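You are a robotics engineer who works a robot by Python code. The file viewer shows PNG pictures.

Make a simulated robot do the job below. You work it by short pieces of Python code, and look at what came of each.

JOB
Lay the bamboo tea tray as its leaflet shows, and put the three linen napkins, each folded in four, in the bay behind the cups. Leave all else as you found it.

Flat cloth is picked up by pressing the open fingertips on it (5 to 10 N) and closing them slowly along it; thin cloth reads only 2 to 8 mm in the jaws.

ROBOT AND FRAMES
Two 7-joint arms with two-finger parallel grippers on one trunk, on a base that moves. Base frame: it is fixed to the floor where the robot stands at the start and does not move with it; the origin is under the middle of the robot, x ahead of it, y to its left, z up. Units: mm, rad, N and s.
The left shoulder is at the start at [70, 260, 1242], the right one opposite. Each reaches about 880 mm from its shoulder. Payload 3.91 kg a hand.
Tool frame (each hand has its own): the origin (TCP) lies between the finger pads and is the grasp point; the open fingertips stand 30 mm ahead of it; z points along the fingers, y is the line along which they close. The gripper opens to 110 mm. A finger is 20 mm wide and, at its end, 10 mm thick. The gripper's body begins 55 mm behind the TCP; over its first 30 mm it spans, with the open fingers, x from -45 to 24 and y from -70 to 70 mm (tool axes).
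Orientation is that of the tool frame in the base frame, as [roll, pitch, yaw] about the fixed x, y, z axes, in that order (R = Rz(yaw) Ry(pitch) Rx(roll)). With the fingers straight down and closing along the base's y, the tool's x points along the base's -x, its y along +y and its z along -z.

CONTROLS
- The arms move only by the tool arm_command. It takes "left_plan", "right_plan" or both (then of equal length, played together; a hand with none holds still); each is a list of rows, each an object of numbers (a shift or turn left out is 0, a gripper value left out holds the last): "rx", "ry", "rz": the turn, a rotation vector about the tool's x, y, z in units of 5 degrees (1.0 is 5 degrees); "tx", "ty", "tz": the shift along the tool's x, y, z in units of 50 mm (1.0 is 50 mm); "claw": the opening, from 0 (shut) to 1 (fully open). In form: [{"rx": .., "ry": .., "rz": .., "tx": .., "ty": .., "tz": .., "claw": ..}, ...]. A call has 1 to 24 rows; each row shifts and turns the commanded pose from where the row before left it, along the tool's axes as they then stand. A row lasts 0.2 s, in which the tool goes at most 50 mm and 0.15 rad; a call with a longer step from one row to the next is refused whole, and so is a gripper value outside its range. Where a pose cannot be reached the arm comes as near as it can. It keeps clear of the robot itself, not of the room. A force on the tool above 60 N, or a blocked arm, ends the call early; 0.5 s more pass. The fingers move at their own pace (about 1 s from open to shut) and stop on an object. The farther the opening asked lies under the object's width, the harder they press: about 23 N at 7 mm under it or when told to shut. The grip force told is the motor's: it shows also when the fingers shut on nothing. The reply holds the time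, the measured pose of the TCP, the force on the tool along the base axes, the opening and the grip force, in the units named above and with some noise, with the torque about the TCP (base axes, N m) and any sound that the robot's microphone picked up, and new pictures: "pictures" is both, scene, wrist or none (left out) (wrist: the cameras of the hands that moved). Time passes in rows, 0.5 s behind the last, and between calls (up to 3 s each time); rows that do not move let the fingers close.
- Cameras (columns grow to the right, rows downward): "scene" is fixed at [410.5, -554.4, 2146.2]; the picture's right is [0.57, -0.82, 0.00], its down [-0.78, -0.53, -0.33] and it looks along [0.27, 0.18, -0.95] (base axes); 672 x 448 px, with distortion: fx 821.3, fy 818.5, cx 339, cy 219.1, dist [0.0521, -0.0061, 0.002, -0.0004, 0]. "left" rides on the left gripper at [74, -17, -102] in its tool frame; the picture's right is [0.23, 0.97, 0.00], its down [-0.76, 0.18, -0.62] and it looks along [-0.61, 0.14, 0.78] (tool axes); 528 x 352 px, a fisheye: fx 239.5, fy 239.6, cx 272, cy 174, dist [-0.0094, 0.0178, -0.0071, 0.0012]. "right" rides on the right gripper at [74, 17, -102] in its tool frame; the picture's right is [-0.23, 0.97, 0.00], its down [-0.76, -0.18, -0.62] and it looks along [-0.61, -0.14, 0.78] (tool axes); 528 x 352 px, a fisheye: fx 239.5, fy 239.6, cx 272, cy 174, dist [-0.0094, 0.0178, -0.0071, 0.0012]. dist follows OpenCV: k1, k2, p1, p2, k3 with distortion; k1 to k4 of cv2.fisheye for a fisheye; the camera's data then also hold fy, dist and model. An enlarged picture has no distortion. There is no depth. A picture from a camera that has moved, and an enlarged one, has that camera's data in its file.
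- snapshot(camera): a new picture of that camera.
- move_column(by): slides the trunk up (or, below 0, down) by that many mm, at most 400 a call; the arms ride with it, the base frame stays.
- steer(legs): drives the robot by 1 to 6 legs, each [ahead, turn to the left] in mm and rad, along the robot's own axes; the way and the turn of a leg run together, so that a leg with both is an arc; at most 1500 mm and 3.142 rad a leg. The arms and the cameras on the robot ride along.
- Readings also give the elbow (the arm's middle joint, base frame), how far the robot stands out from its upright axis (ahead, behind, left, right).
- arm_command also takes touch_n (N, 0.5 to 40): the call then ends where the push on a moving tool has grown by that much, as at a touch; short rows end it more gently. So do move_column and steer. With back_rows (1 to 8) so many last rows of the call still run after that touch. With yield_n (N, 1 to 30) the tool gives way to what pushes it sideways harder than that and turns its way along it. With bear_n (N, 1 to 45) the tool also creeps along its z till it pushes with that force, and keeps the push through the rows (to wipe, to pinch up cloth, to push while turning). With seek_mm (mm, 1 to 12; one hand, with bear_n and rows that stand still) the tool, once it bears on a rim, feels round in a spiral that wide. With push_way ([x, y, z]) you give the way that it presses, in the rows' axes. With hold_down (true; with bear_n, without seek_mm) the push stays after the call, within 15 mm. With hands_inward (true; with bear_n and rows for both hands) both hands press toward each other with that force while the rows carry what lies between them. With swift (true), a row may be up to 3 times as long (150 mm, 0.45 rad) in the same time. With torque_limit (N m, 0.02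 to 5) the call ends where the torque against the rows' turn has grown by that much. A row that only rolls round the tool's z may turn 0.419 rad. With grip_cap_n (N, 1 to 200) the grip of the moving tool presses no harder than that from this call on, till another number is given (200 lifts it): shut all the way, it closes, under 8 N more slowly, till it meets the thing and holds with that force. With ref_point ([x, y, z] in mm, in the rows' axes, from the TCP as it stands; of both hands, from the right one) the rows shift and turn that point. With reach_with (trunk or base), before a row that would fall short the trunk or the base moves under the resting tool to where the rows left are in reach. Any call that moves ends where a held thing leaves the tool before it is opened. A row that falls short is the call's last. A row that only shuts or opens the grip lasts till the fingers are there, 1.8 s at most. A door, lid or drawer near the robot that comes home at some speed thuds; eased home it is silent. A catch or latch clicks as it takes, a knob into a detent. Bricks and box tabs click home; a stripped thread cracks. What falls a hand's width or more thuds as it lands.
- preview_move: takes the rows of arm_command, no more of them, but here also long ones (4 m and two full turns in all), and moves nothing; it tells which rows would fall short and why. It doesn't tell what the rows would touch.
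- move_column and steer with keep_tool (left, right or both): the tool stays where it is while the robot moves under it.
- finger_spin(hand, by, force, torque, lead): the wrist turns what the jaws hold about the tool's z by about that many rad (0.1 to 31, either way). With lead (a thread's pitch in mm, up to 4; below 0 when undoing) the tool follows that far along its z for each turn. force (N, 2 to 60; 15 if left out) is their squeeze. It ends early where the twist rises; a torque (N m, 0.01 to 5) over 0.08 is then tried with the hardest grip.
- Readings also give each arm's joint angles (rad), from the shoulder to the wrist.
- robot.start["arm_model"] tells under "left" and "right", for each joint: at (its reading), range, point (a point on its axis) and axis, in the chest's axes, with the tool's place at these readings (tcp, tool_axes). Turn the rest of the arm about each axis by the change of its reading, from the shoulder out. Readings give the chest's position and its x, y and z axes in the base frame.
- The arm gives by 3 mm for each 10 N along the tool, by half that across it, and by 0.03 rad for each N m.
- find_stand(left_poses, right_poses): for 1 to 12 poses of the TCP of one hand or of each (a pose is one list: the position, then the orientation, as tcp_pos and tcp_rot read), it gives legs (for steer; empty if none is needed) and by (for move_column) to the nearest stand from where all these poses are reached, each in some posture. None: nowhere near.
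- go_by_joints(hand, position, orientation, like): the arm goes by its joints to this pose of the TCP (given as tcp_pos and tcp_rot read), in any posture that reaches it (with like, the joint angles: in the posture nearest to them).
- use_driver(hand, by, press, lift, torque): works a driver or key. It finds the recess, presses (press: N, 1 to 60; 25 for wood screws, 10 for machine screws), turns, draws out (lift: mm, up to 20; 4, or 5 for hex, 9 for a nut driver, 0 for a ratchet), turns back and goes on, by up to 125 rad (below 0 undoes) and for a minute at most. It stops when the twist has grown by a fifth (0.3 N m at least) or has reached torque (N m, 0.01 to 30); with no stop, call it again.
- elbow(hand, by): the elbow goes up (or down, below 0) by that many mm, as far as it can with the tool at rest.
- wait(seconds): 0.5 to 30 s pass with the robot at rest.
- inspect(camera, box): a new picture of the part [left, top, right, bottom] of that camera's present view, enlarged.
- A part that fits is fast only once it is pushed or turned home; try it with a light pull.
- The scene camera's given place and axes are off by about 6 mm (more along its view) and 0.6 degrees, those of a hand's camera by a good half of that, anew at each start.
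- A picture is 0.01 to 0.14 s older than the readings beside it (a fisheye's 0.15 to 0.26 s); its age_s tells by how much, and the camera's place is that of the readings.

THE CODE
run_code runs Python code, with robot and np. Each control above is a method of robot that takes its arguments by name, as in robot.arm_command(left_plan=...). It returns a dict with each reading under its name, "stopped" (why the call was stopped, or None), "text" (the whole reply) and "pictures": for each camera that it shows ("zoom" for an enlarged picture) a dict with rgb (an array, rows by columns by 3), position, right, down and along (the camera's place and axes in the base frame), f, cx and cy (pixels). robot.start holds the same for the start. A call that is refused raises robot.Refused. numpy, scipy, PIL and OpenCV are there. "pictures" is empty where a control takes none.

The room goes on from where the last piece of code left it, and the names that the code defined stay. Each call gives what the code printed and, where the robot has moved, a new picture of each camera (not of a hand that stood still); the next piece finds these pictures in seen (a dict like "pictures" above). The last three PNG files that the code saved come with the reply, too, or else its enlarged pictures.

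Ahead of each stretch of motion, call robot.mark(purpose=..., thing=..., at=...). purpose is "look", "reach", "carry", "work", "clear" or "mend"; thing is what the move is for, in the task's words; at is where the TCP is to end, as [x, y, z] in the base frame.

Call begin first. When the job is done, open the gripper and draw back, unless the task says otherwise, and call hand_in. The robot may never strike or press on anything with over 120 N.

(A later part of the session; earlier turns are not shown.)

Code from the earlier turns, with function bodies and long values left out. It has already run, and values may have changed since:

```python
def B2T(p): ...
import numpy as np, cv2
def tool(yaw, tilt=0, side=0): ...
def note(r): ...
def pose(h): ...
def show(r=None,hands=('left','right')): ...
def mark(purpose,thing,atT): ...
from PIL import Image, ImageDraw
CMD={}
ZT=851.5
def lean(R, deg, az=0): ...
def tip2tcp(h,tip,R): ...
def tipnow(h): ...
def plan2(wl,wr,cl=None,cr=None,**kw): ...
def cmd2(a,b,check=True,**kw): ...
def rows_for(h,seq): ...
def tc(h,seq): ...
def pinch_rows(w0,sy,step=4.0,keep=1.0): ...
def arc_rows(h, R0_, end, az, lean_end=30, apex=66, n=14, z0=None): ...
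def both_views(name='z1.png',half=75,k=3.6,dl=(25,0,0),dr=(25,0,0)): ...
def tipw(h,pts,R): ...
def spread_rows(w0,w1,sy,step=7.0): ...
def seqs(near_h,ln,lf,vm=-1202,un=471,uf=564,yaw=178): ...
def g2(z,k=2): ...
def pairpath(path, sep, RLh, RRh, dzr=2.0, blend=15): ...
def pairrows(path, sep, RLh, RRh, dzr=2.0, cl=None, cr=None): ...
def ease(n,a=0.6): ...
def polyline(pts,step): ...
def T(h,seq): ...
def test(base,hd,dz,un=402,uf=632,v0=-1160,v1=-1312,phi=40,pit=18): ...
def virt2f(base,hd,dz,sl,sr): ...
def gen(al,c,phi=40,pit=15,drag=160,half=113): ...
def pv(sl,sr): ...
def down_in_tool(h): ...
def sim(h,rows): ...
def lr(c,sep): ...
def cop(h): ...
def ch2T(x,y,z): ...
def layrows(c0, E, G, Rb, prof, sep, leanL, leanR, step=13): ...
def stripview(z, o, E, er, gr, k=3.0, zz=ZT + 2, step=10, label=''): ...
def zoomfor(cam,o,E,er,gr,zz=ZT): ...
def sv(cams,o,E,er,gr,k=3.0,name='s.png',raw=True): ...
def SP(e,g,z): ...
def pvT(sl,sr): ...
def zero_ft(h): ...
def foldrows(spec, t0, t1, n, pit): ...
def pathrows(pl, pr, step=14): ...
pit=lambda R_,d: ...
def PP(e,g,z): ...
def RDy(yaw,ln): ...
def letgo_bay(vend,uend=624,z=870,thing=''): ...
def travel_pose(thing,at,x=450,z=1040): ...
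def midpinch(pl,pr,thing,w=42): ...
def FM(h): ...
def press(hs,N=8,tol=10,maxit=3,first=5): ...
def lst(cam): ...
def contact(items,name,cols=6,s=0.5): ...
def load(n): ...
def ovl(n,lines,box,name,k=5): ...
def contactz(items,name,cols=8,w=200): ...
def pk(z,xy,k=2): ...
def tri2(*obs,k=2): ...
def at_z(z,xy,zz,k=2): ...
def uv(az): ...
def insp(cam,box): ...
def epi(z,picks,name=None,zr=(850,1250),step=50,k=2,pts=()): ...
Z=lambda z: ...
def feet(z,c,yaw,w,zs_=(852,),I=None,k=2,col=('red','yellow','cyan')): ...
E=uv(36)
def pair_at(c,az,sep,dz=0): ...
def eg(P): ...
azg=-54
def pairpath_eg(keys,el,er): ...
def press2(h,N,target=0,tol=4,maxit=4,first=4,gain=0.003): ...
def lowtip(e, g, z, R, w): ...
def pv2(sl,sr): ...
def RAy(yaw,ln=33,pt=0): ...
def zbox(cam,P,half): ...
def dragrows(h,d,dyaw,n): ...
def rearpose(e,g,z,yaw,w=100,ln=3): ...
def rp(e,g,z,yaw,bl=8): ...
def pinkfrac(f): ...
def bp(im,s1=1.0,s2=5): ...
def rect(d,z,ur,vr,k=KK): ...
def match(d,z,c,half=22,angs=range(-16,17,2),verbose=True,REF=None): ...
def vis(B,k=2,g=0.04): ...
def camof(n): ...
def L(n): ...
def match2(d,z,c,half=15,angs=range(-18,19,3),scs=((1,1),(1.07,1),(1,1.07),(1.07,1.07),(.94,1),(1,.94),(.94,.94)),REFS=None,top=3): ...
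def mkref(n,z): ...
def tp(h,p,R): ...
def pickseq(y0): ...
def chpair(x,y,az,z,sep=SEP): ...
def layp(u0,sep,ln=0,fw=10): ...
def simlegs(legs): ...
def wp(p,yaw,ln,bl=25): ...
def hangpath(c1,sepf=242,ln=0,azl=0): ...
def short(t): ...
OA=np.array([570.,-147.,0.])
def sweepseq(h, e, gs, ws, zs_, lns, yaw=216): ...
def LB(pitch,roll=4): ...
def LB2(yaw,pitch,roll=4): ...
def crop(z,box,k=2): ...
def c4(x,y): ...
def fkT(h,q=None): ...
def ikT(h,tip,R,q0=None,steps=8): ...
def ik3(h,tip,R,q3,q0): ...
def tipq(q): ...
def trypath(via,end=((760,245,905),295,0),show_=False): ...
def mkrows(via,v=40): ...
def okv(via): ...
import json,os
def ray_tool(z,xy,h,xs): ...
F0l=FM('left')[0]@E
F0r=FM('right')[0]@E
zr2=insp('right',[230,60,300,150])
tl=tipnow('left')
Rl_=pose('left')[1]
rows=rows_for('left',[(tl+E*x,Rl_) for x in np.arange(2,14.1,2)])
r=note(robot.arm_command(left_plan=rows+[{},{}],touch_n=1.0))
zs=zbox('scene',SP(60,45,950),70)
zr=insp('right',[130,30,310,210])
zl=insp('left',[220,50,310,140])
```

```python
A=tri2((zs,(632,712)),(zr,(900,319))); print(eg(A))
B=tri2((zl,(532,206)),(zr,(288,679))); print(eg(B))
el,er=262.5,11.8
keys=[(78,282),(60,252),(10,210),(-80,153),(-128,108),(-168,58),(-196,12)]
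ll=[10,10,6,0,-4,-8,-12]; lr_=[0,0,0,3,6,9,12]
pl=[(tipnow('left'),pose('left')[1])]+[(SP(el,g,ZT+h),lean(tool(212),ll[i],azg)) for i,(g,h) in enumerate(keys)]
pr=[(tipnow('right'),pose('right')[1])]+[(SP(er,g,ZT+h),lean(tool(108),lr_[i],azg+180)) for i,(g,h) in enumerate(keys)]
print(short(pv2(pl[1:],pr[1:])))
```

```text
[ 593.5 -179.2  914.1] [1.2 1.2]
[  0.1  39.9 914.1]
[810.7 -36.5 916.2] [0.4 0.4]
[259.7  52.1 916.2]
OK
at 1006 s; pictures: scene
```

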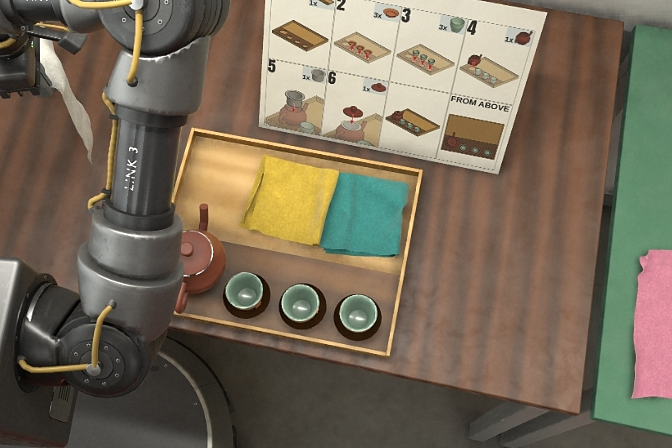

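```python
keys=[(72,270),(56,239),(8,199),(-80,146),(-128,104),(-168,56),(-196,12)]
pl=[(tipnow('left'),pose('left')[1])]+[(SP(el,g,ZT+h),lean(tool(212),ll[i],azg)) for i,(g,h) in enumerate(keys)]
pr=[(tipnow('right'),pose('right')[1])]+[(SP(er,g,ZT+h),lean(tool(108),lr_[i],azg+180)) for i,(g,h) in enumerate(keys)]
a,b=pathrows(pl,pr,step=18.5); print(len(a))
mark('work','white napkin',tip2tcp('right',pr[-1][0],pr[-1][1])); r=cmd2(a,b); print(eg(tipnow('left')),eg(tipnow('right')))
zz=sv(['left','right','scene'],OA,E,(-30,320),(-250,110),k=1.7,raw=True)
```

```text
23
t 1011.3 stopped: None
left T [669.2 161.8 893.4] yaw -148.1 z [-0.125, 0.17, -0.978] F [-0.4 -0.  -0.3] M [-0.06 -0.02  0.  ] w 1.8 g 23.4 q [ 1.75  0.32 -2.26  1.63 -1.15  0.18  0.13] elb [ 572.  265. 1287.]
right T [467.9  12.3 891.7] yaw 108.4 z [-0.126, 0.167, -0.978] F [ 0.4  0.5 -0.5] M [-0.01  0.03  0.01] w 1.8 g 5.9 q [ 1.63 -0.3  -1.97  1.85 -0.94 -0.06  1.92] elb [ 617. -211. 1249.]
  | left joints allow a turn about the tool's z of: [3.142, -2.967]
  | right joints allow a turn about the tool's z of: [1.222, -4.887]
  | stops so far: 5, the hardest at 73 N
[ 262.3 -196.9  864.2] [  11.4 -195.8  863.4]
at 1011 s; pictures: scene, right, left, s.png
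```

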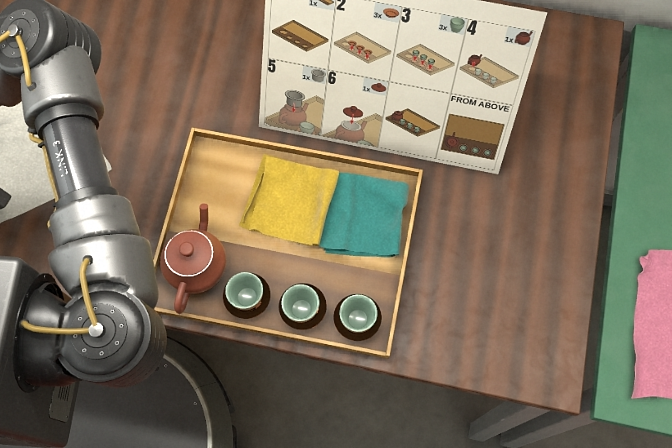

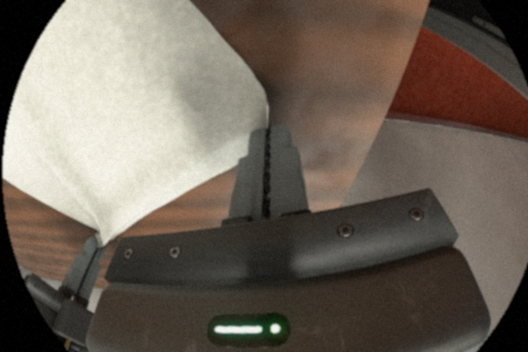

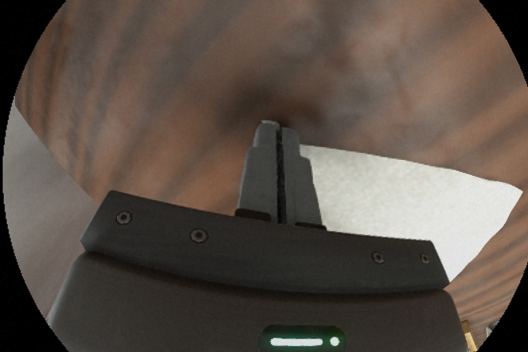

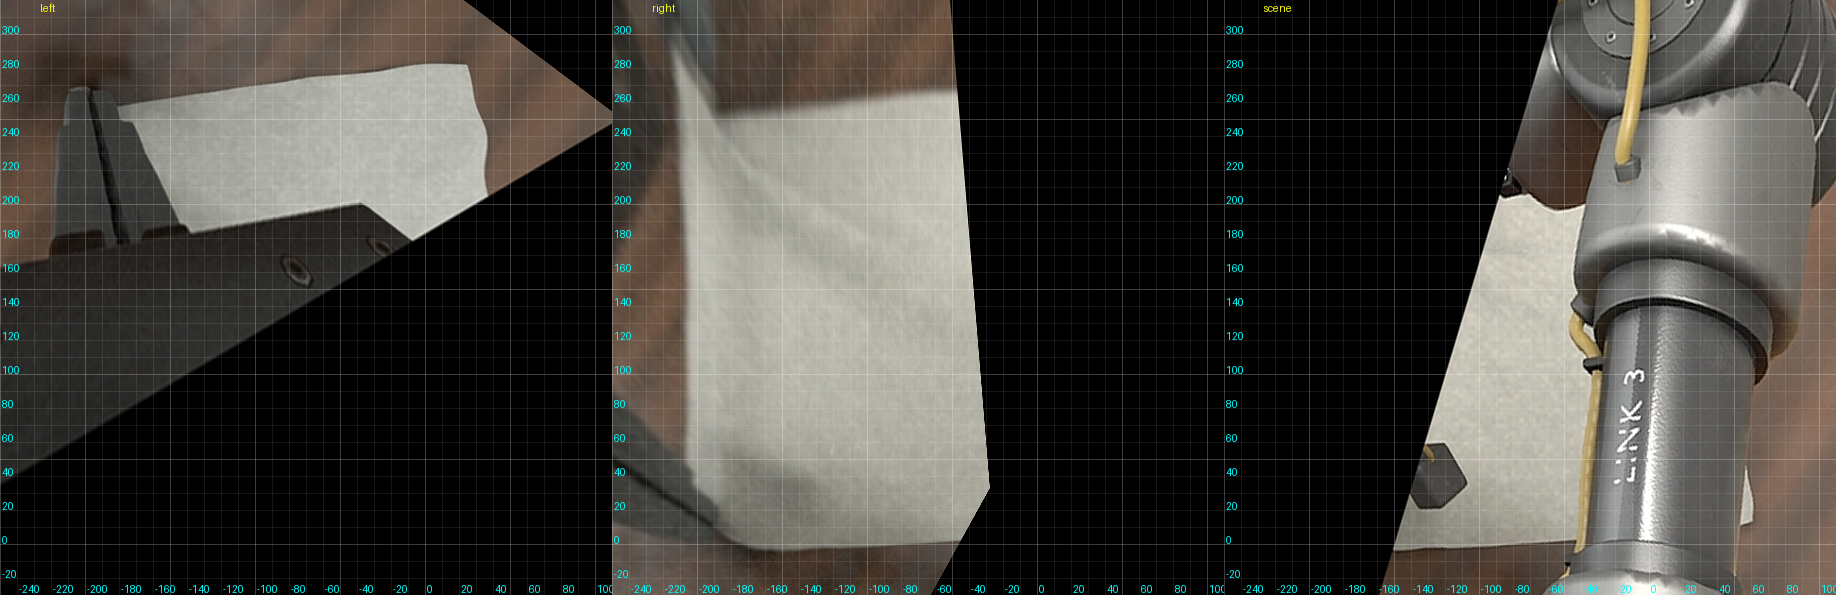

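```python
zl=insp('left',[215,85,335,205]); zr=insp('right',[200,60,320,180]); zr2=insp('right',[55,195,145,285])
Image.fromarray(np.hstack([g2(zl,1.3),g2(zr,1.3),g2(zr2,1.3)])).save('a.png')
```

```text
at 1011 s; pictures: none, as the robot has not moved
```

View a.png

```text
The path a.png is not an absolute path, it should start with `/`. Maybe you meant /a.png?
```

```python
print(os.getcwd(), zl['rgb'].shape, zr['rgb'].shape, zr2['rgb'].shape)
Image.fromarray(np.hstack([g2(zl,1.3),g2(zr,1.3),g2(zr2,1.3)])).save('corners.png')
```

```text
/workdir/runs/start0 (528, 528, 3) (528, 528, 3) (528, 528, 3)
at 1011 s; pictures: none, as the robot has not moved
```

```python
Image.fromarray(np.hstack([g2(zl,1.2),g2(zr,1.2),g2(zr2,1.2)])).save('a.png')
```

```text
at 1011 s; pictures: a.png
```

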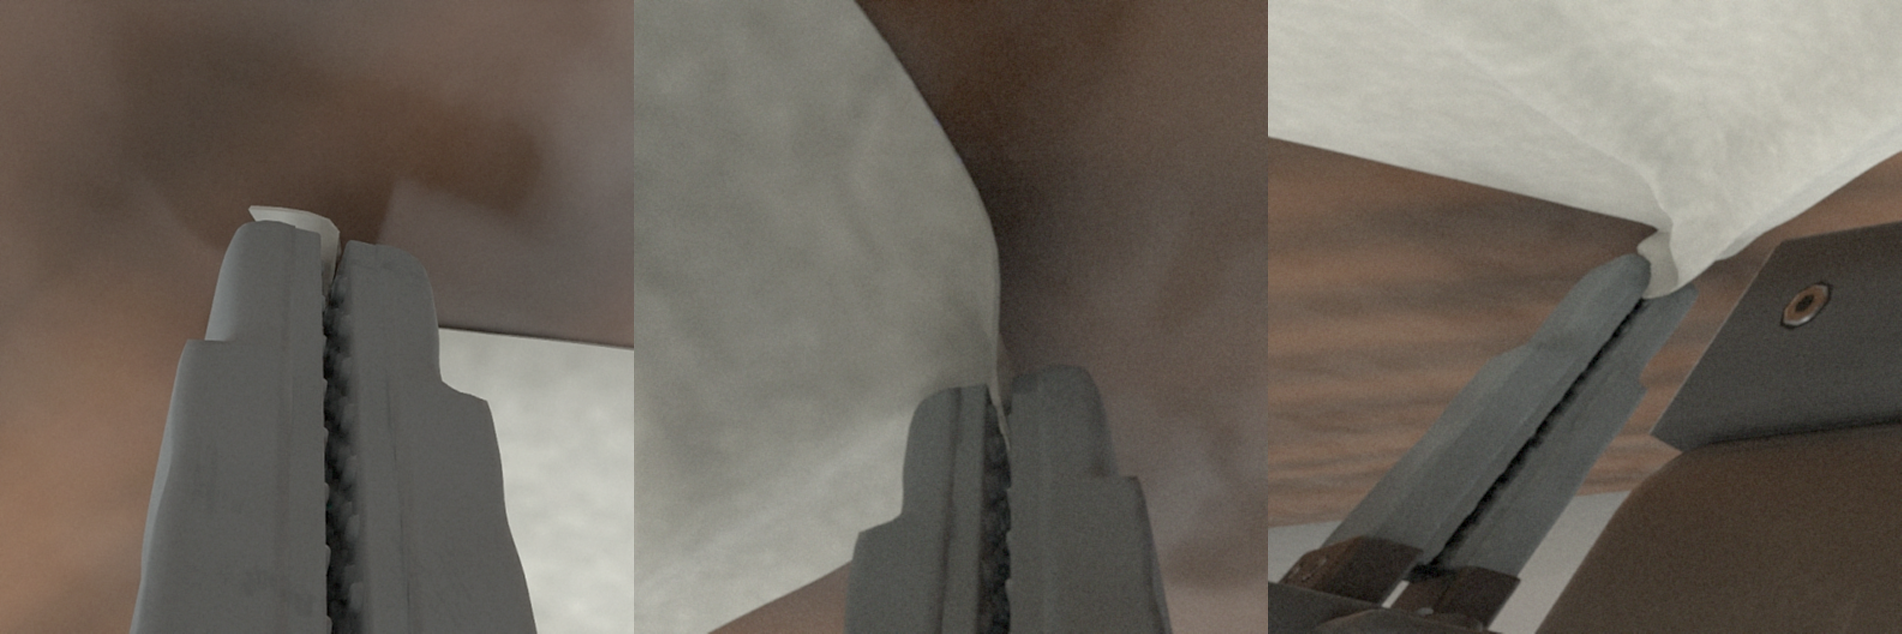

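```python
tl=tipnow('left'); tr=tipnow('right'); Rl_=pose('left')[1]; Rr_=pose('right')[1]
ws=[2,12,26,26]
sl=sweepseq('left',262,[-196,-196.5,-197,-197],ws,[861,859,858,858],[12,10,8,8],yaw=212)
yr=B2T(Rr_[:,1])
sr=[(tr+yr*(w-2)/2+Z(dz),Rr_) for w,dz in zip(ws,(-2,-4,-5,-5))]
a=rows_for('left',sl); b=rows_for('right',sr)
for x in (a,b): x[0]['claw']=12/110; x[1]['claw']=26/110
mark('clear','white napkin',tip2tcp('right',sr[-1][0]+Z(25),Rr_))
r=cmd2(a,b); CMD.clear()
zl=insp('left',[185,60,365,240]); zr=insp('right',[170,40,350,220]); zr2=insp('right',[45,185,145,285])
Image.fromarray(np.hstack([g2(zl,1.2),g2(zr,1.2),g2(zr2,1.2)])).save('a.png')
```

```text
t 1012.7 stopped: None
left T [661.  174.8 890.6] yaw -148.0 z [-0.078, 0.115, -0.99] F [-0.1  0.2 -0.5] M [-0.04 -0.01 -0.02] w 25.9 g 0.0 q [ 1.74  0.43 -2.2   1.71 -1.14  0.1   0.12] elb [ 557.  300. 1279.]
right T [456.4   8.9 887.9] yaw 108.4 z [-0.126, 0.167, -0.978] F [0.6 0.2 0. ] M [-0.02  0.11  0.  ] w 25.8 g 0.1 q [ 1.64 -0.31 -1.99  1.88 -0.92 -0.08  1.96] elb [ 614. -207. 1249.]
  | left joints allow a turn about the tool's z of: [3.142, -2.967]
  | right joints allow a turn about the tool's z of: [1.047, -5.061]
  | stops so far: 5, the hardest at 73 N
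at 1013 s; pictures: scene, right, left, a.png
```

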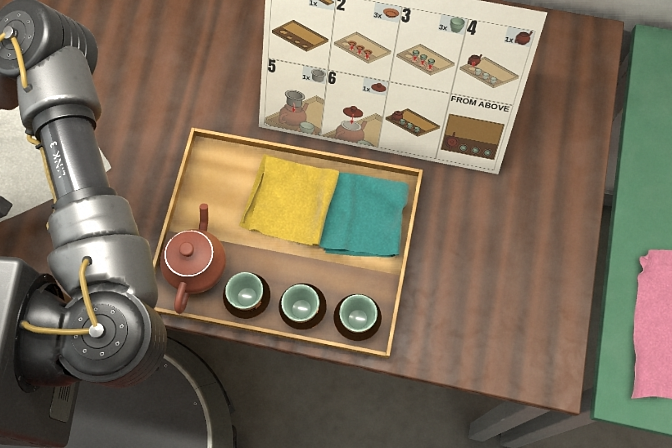

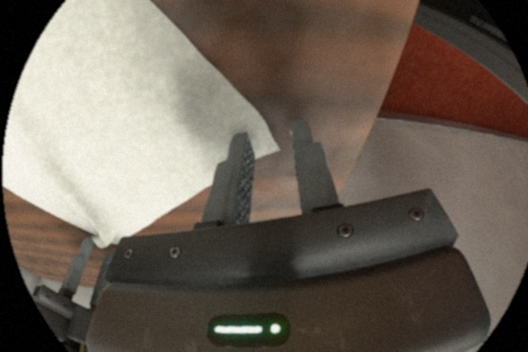

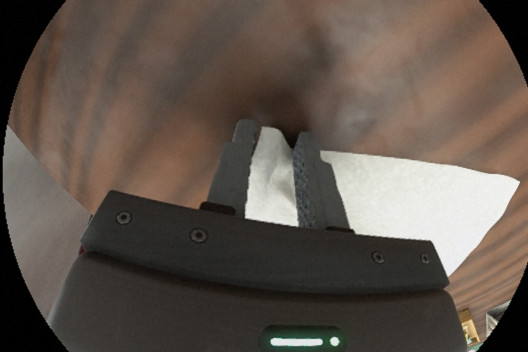

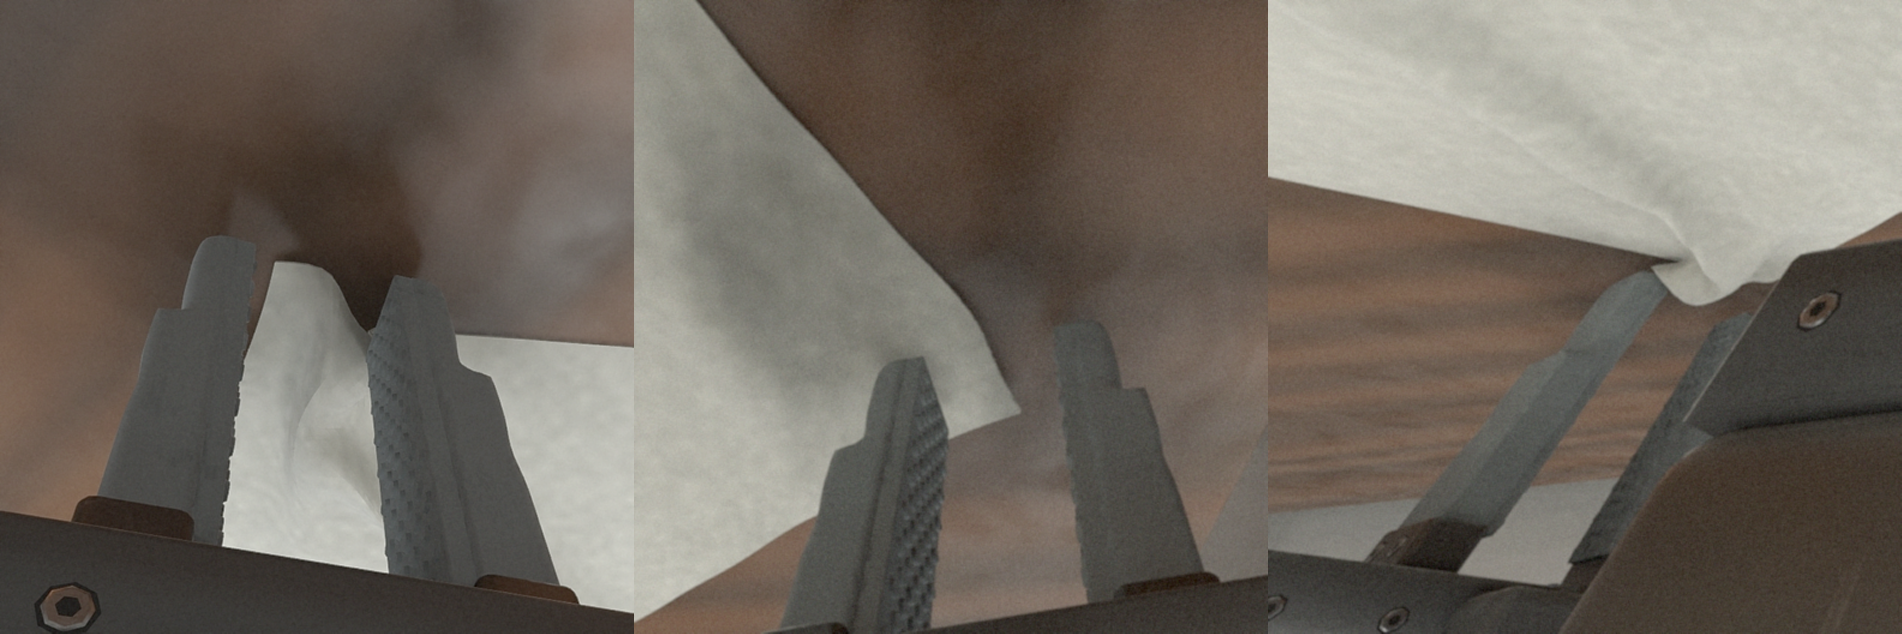

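```python
print(eg(at_z(zr,(1020-634,412),853,k=1.2)),eg(at_z(zl,(275,262),853,k=1.2)),eg(at_z(zl,(470,336),852.5,k=1.2)))
tl=tipnow('left'); tr=tipnow('right'); Rl_=pose('left')[1]; Rr_=pose('right')[1]
Rp=tool(223)
def sw(e,g,z,ln=8,w=26,yaw=214): 
    p,R=sweepseq('left',e,[g],[w],[z],[ln],yaw=yaw)[0]; return tip2tcp('left',p,R),R
wl=[sw(258,-200,855.2)+(3,),sw(252,-222,854.6)+(5,),sw(248,-248,854.6)+(5,),sw(247,-254,876,6)+(10,),(tip2tcp('left',SP(253,-190,897),Rp),Rp,30),(tip2tcp('left',SP(257,-109,888),Rp),Rp)]
R1=lean(tool(118),8,azg+180); R2=tool(165)
wr=[(tip2tcp('right',tr+Z(22)-3*E,R1),R1,14),(tip2tcp('right',SP(6,-145,897),R2),R2,30),(tip2tcp('right',SP(13,-74,888),Rp),Rp)]
a,b=plan2(wl,wr,cr=40,n=22); print(len(a))
a[14]['claw']=40/110
print(robot.preview_move(left_plan=a,right_plan=b)['text'][:300])
print(np.c_[[eg(p) for p in sim('left',a)],[eg(p) for p in sim('right',b)]].round(1))
```

```text
[   2.2 -214.5  853. ] [ 266.3 -220.1  853. ] [ 258.9 -176.5  852.5]
22
every row is in reach
[[ 260.8 -211.5  859.4   -0.7 -199.7  865.3]
 [ 257.1 -217.8  857.8   -1.8 -198.6  874.7]
 [ 254.1 -228.8  857.5   -1.8 -193.7  881.7]
 [ 251.7 -240.   857.4   -1.2 -188.   884.8]
 [ 249.9 -251.3  857.4   -0.3 -181.7  886.7]
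 [ 248.4 -261.5  860.3    0.7 -175.3  888.4]
 [ 247.8 -264.6  871.     1.7 -169.   890.1]
 [ 248.  -259.   879.9    2.7 -162.5  891.6]
 [ 248.8 -247.5  882.9    3.7 -156.   892.8]
 [ 249.6 -235.9  885.7    4.8 -149.4  893.6]
 [ 250.5 -224.4  888.5    5.8 -142.8  894.2]
 [ 251.3 -212.8  891.2    6.6 -136.   894.4]
 [ 252.1 -201.1  893.2    7.5 -129.1  894.4]
 [ 252.9 -189.2  894.3    8.2 -122.2  894. ]
 [ 253.5 -177.8  894.7    8.9 -115.4  893.2]
 [ 254.2 -166.4  894.3    9.6 -108.5  892.4]
 [ 254.7 -155.   893.1   10.3 -101.7  891.5]
 [ 255.3 -143.7  891.9   10.9  -94.9  890.6]
 [ 255.8 -132.3  890.6   11.6  -88.   889.8]
 [ 256.4 -120.9  889.3   12.3  -81.2  888.9]
 [ 256.8 -113.   888.4   12.8  -76.4  888.3]
 [ 257.  -109.   888.    13.   -74.   888. ]]
at 1013 s; pictures: scene
```

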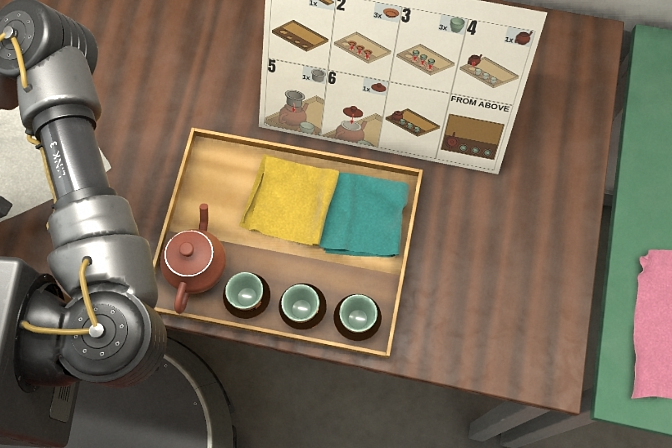

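```python
mark('work','white napkin',wl[2][0]); r=cmd2(a[:7],b[:7]); print(eg(tipnow('left')),eg(tipnow('right')))
zl=insp('left',[185,40,425,280]); zr2=insp('right',[35,165,175,305])
Image.fromarray(np.hstack([g2(zl,1.5),g2(zr2,1.5)])).save('a.png')
zz=sv(['left','right'],OA,E,(-30,320),(-280,90),k=2.2,raw=False)
```

```text
t 1014.5 stopped: None
left T [615.6 210.6 900.7] yaw -146.3 z [-0.068, 0.089, -0.994] F [ 0.   0.3 -0.7] M [-0.04  0.02 -0.02] w 25.8 g 0.1 q [ 1.78  0.6  -2.2   1.91 -1.14  0.02  0.16] elb [ 521.  354. 1286.]
right T [473.8 -11.4 919.4] yaw 143.4 z [-0.049, 0.045, -0.998] F [ 0.9  0.5 -0.2] M [-0.06  0.12 -0.01] w 39.8 g 0.2 q [ 1.75 -0.34 -1.94  1.91 -1.04  0.03  1.41] elb [ 605. -198. 1289.]
  | left joints allow a turn about the tool's z of: [3.142, -2.793]
  | right joints allow a turn about the tool's z of: [1.571, -1.571]
  | stops so far: 5, the hardest at 73 N
[ 247.6 -264.9  871. ] [   2.  -168.8  890.5]
at 1015 s; pictures: scene, right, left, a.png, s.png
```

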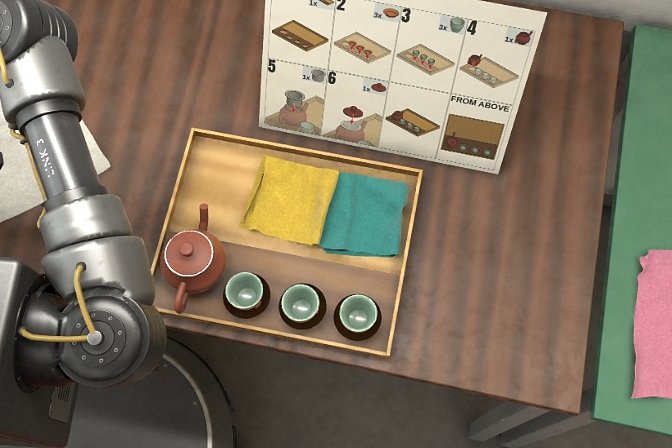

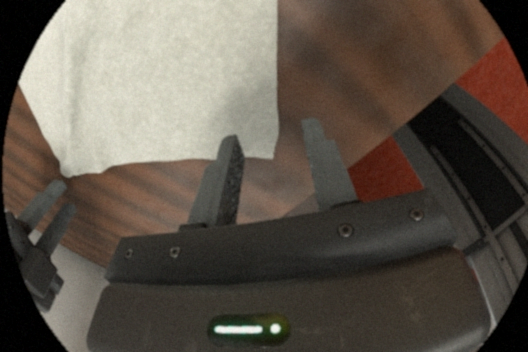

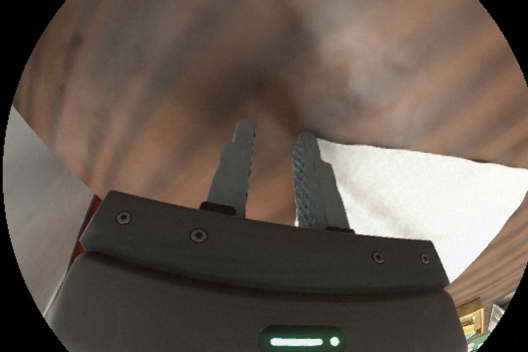

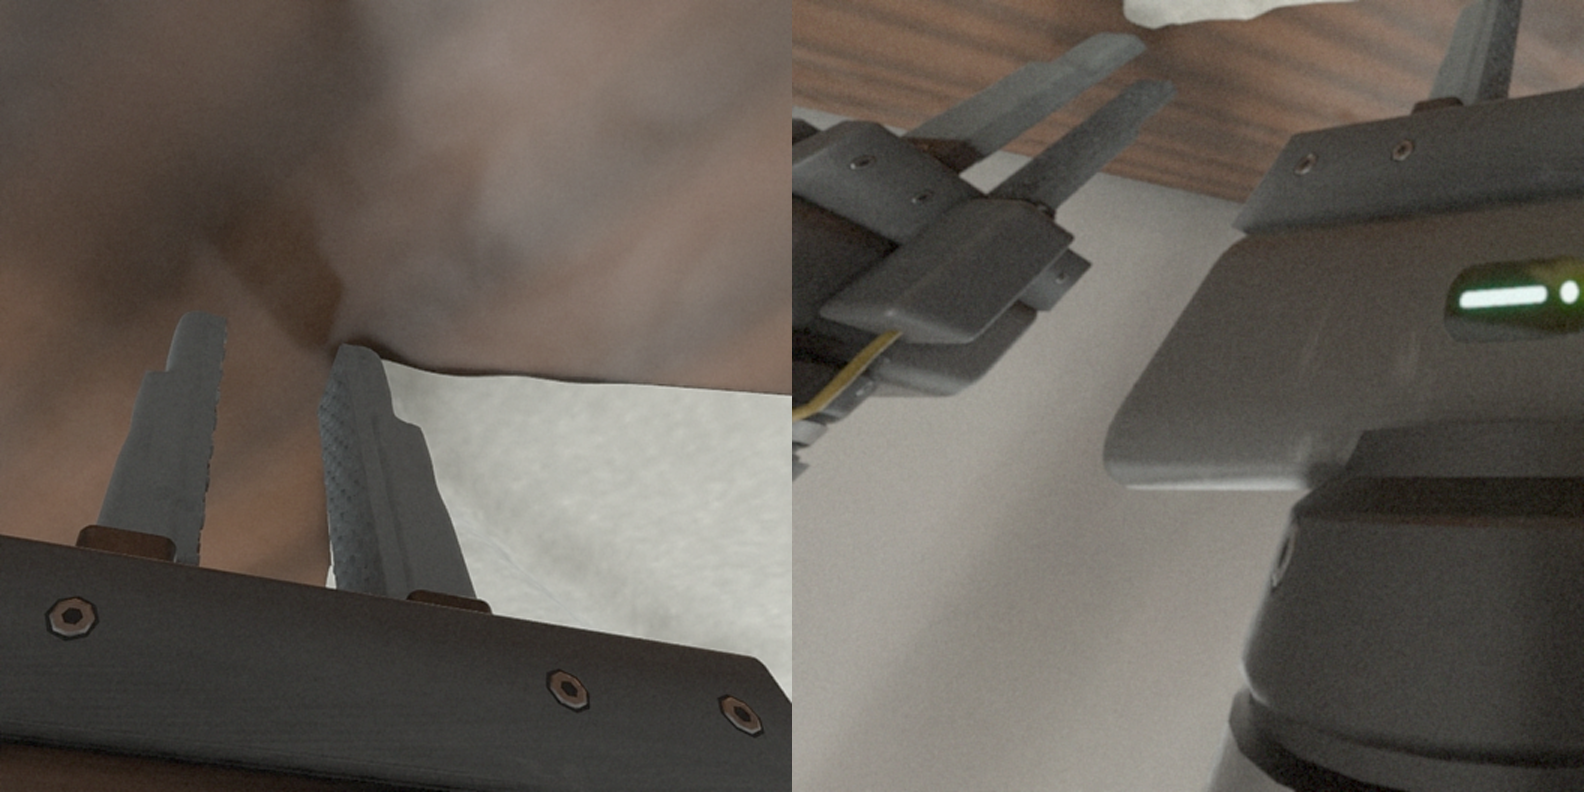

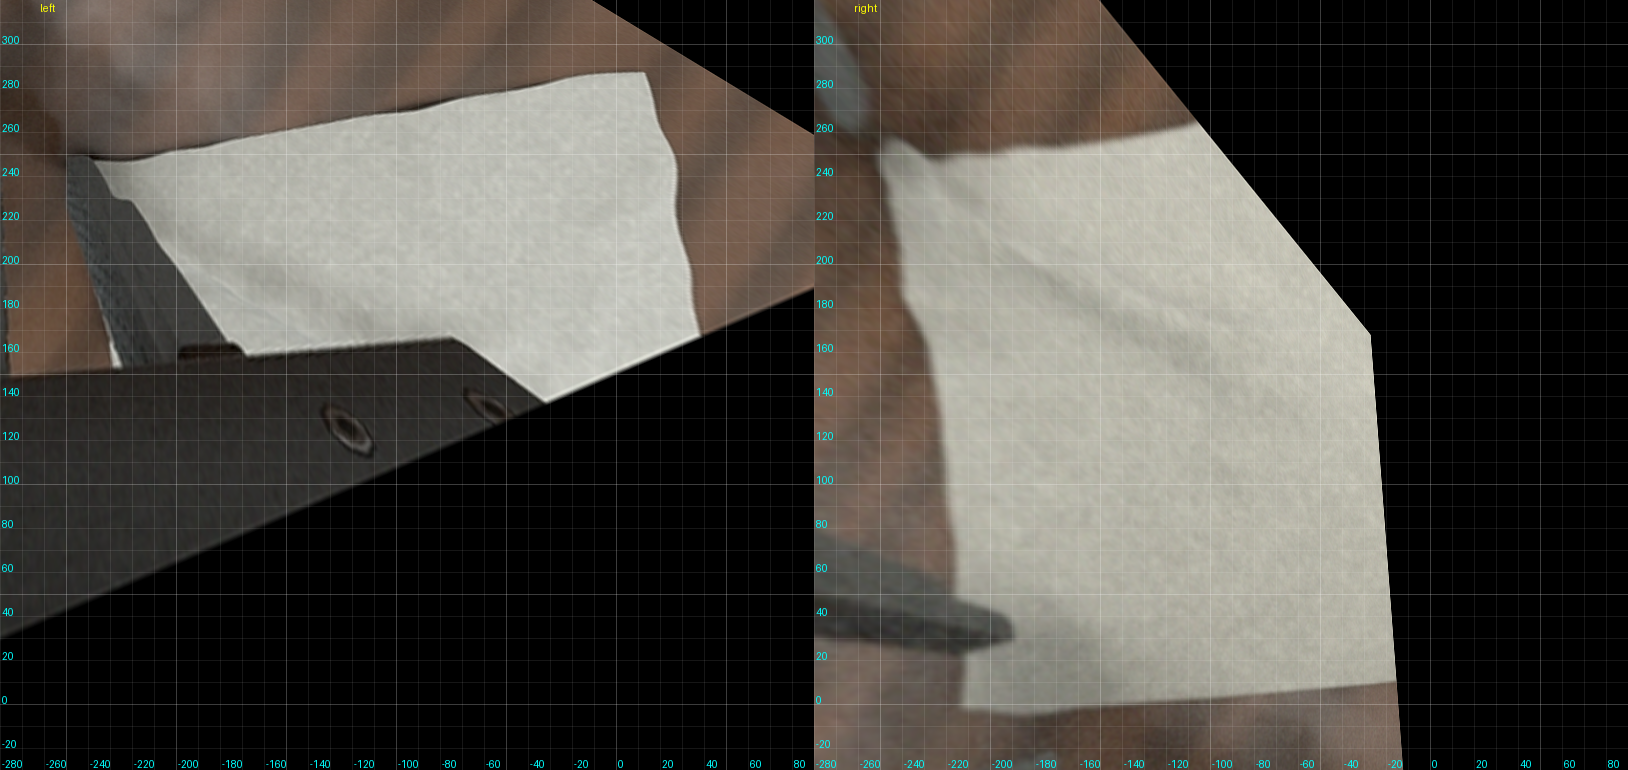

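```python
Rp=tool(224.5)
wl=[(tip2tcp('left',SP(249,-240,888),tool(217)),tool(217),15),(tip2tcp('left',SP(253,-180,896),Rp),Rp,30),(tip2tcp('left',SP(257,-116,888),Rp),Rp)]
wr=[(tip2tcp('right',SP(8,-130,895),tool(178)),tool(178),30),(tip2tcp('right',SP(16,-78,888),Rp),Rp)]
a,b=plan2(wl,wr,cl=40,v=24); print(len(a))
mark('reach','white napkin',tip2tcp('right',SP(16,-78,852),Rp)); r=cmd2(a,b)
zz=sv(['left','right'],OA,E,(-30,320),(-280,90),k=2.4,raw=False)
```

```text
13
t 1017.7 stopped: None
left T [710.4  98.9 917.5] yaw -135.3 z [-0.006, 0.003, -1.0] F [-0.   0.2 -0.7] M [-0.03  0.   -0.01] w 39.8 g 0.1 q [ 1.74  0.32 -2.1   1.59 -1.1   0.16  0.35] elb [ 574.  262. 1284.]
right T [536.9 -75.4 917. ] yaw -135.6 z [-0.0, -0.003, -1.0] F [ 0.7  0.  -0.3] M [ 0.01  0.09 -0.01] w 39.8 g 0.0 q [ 1.83 -0.21 -2.08  1.98 -0.96  0.03 -0.11] elb [ 625. -246. 1318.]
  | left joints allow a turn about the tool's z of: [3.491, -2.793]
  | right joints allow a turn about the tool's z of: [3.142, -2.967]
  | stops so far: 5, the hardest at 73 N
at 1018 s; pictures: scene, right, left, s.png
```

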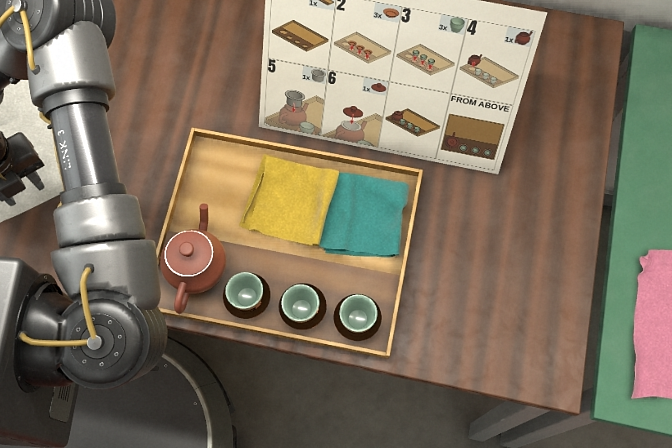

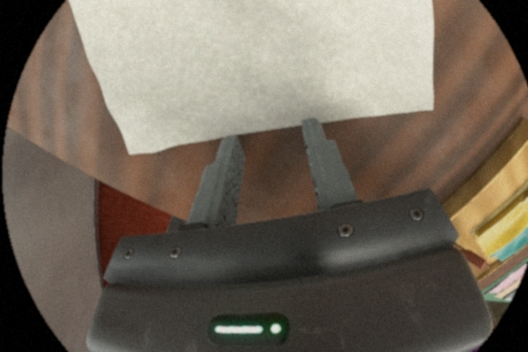

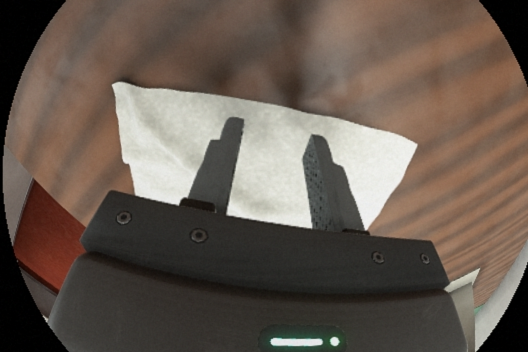

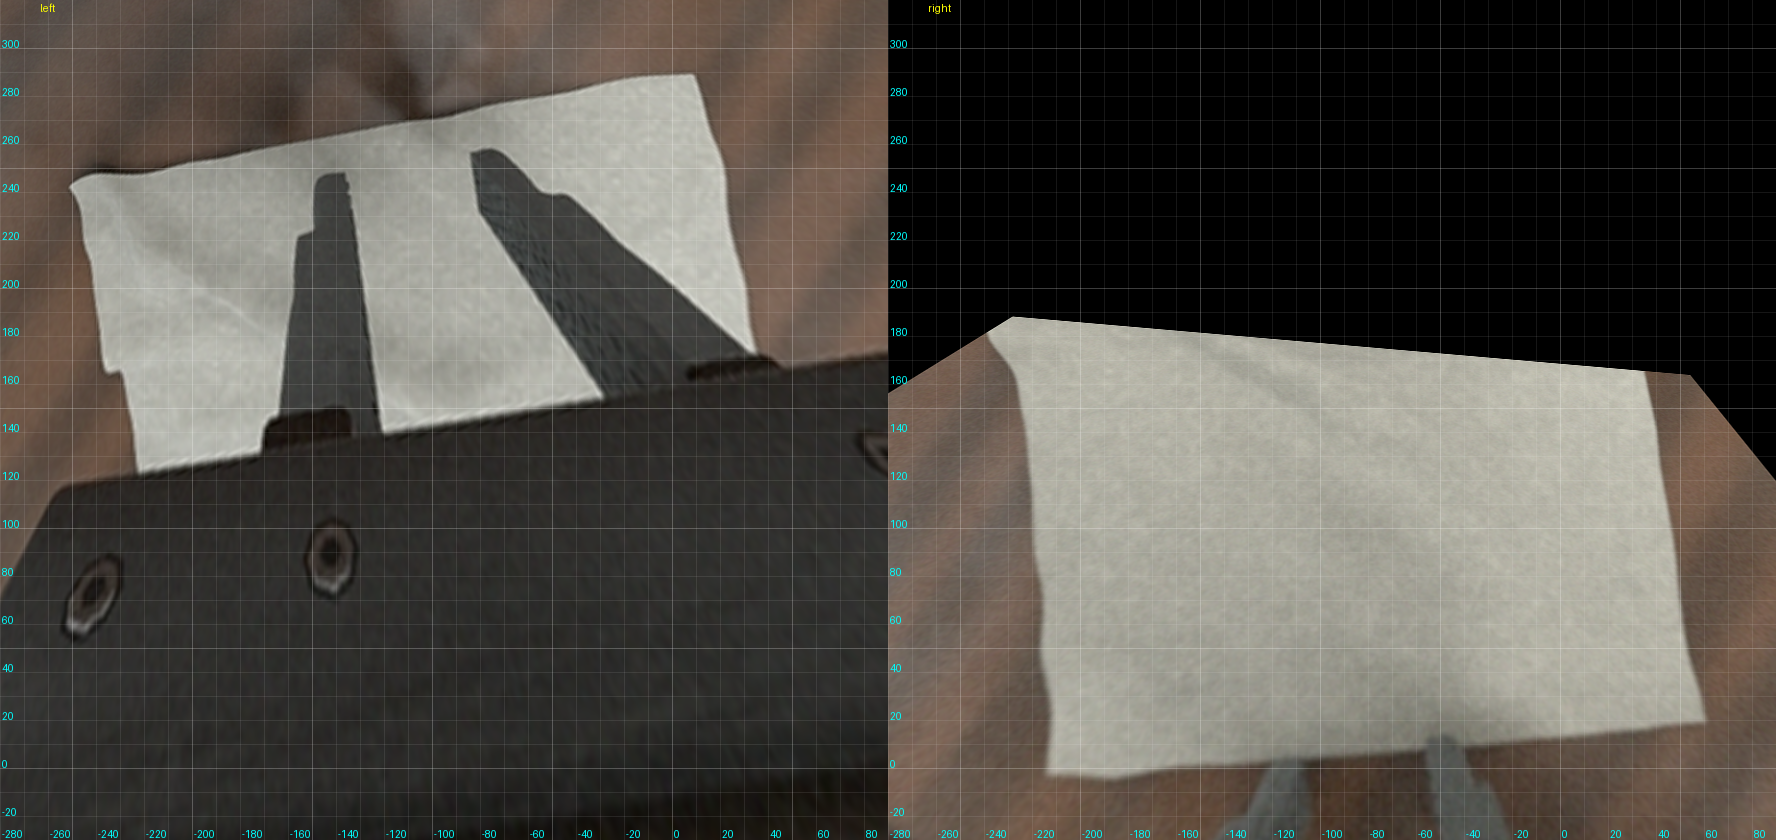

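```python
Rp=tool(225)
wl=tipw('left',[SP(256.7,-120.2,856.5)],Rp); wr=tipw('right',[SP(17.3,-78.7,856.5)],Rp)
a,b=plan2(wl,wr,v=14)
mark('reach','white napkin',wr[-1][0]); r=cmd2(a,b); zero_ft('left'); zero_ft('right')
mark('work','white napkin',wr[-1][0]-Z(4)); r=press(['left','right'],N=7.5,tol=11,first=4); show(r); print(eg(tipnow('left')),eg(tipnow('right')))
zl=insp('left',[170,60,370,200]); zr=insp('right',[170,60,370,200]); Image.fromarray(np.hstack([g2(zl,1.5),g2(zr,1.5)])).save('a.png')
```

```text
t 1019.2 stopped: None
left T [706.  101.8 886.2] yaw -135.1 z [-0.007, 0.005, -1.0] F [-0.1  0.1 -0.5] M [-0.02 -0.   -0.01] w 39.8 g 0.0 q [ 1.68  0.32 -2.11  1.57 -1.07  0.11  0.34] elb [ 576.  263. 1262.]
right T [537.6 -74.  885.4] yaw -135.1 z [0.001, -0.004, -1.0] F [ 0.6 -0.1 -0.4] M [ 0.01  0.08 -0.01] w 39.8 g 0.0 q [ 1.74 -0.21 -2.1   1.92 -0.99 -0.03 -0.16] elb [ 631. -245. 1282.]
  | left joints allow a turn about the tool's z of: [3.491, -2.793]
  | right joints allow a turn about the tool's z of: [3.142, -2.967]
  | stops so far: 5, the hardest at 73 N
{'left': (12.5, 7.1), 'right': (-1.6, 11.4)}
{'left': (4.2, 6.9), 'right': (1.8, 6.1)}
t 1021.2 stopped: None
left T [705.9 101.  881.6] yaw -134.6 z [0.002, 0.002, -1.0] F [-0.8  0.7  6.4] M [-0.05  0.02 -0.05] w 39.8 g 0.1 q [ 1.67  0.32 -2.11  1.57 -1.06  0.09  0.35] elb [ 576.  263. 1258.]
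right T [536.7 -74.2 880.9] yaw -135.2 z [0.001, -0.001, -1.0] F [1.2 1.2 5.7] M [ 0.01  0.09 -0.01] w 39.8 g 0.0 q [ 1.72 -0.21 -2.11  1.92 -0.99 -0.04 -0.16] elb [ 631. -245. 1277.]
  | left joints allow a turn about the tool's z of: [3.491, -2.793]
  | right joints allow a turn about the tool's z of: [3.142, -2.793]
  | stops so far: 5, the hardest at 73 N
[ 256.3 -119.8  851.8] [ 16.3 -79.  851.9]
at 1021 s; pictures: scene, right, left, a.png
```

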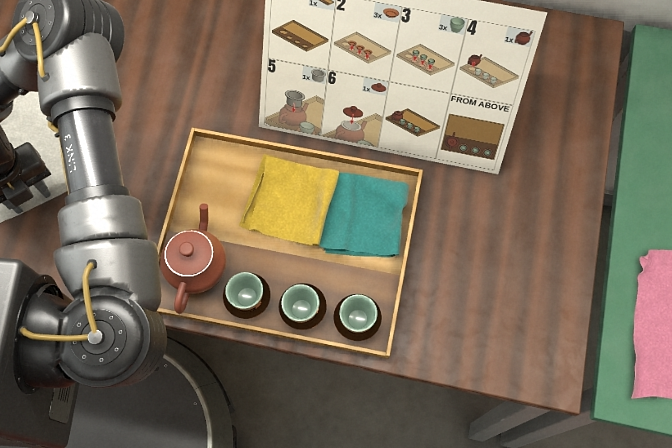

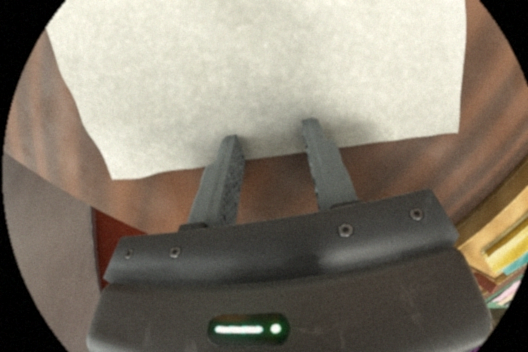

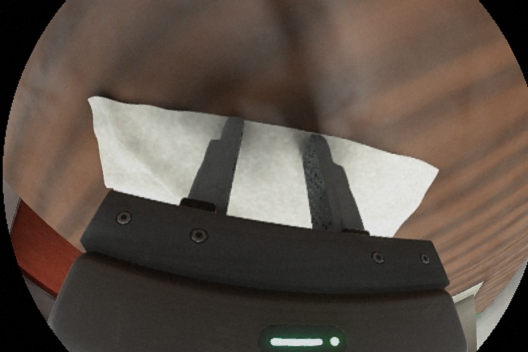

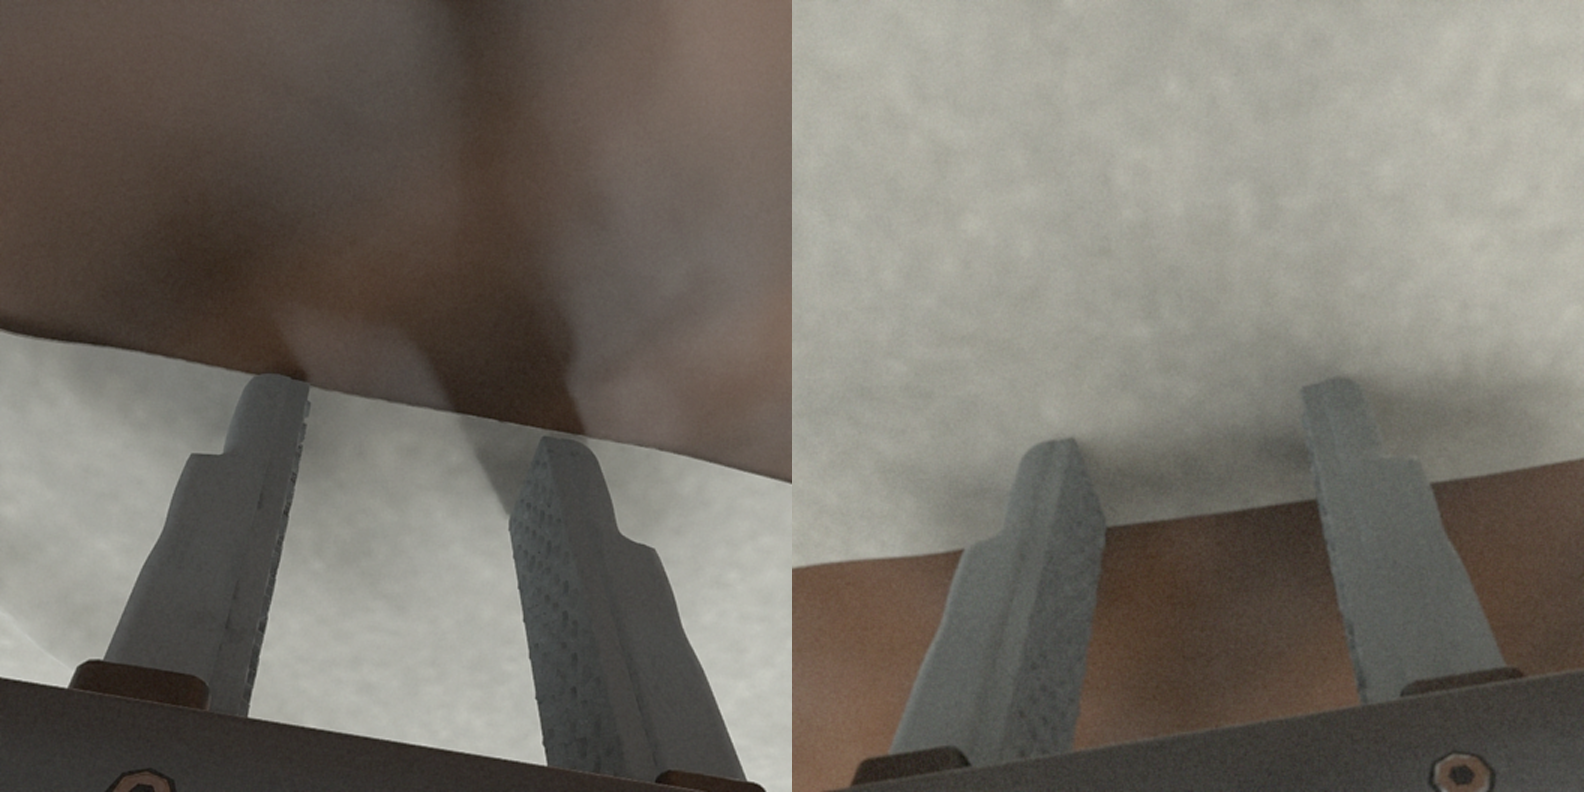

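```python
rows=pinch_rows(40,0,step=3.8)
r=note(robot.arm_command(left_plan=rows,right_plan=rows,bear_n=7.5)); show(r); print(eg(tipnow('left')),eg(tipnow('right')))
zl=insp('left',[200,70,350,200]); zr=insp('right',[190,40,350,200]); Image.fromarray(np.hstack([g2(zl,1.5),g2(zr,1.5)])).save('a.png')
zz=sv(['left','right'],OA,E,(-30,320),(-280,90),k=2.4,raw=False)
```

```text
t 1026.2 stopped: None
left T [706.  100.8 881.6] yaw -135.0 z [-0.0, -0.003, -1.0] F [-0.1  0.   7.6] M [-0.03 -0.01 -0.03] w 2.1 g 23.3 q [ 1.67  0.33 -2.11  1.57 -1.06  0.09  0.34] elb [ 575.  264. 1257.]
right T [536.4 -74.1 880.8] yaw -135.0 z [0.004, 0.002, -1.0] F [ 0.1 -0.6  7.7] M [-0.01  0.07 -0.01] w 2.1 g 22.8 q [ 1.72 -0.21 -2.11  1.92 -0.99 -0.04 -0.17] elb [ 631. -245. 1277.]
  | left joints allow a turn about the tool's z of: [3.491, -2.793]
  | right joints allow a turn about the tool's z of: [3.142, -2.793]
  | stops so far: 5, the hardest at 73 N
[ 256.2 -119.5  851.8] [ 16.3 -79.3 851.8]
at 1026 s; pictures: scene, right, left, a.png, s.png
```

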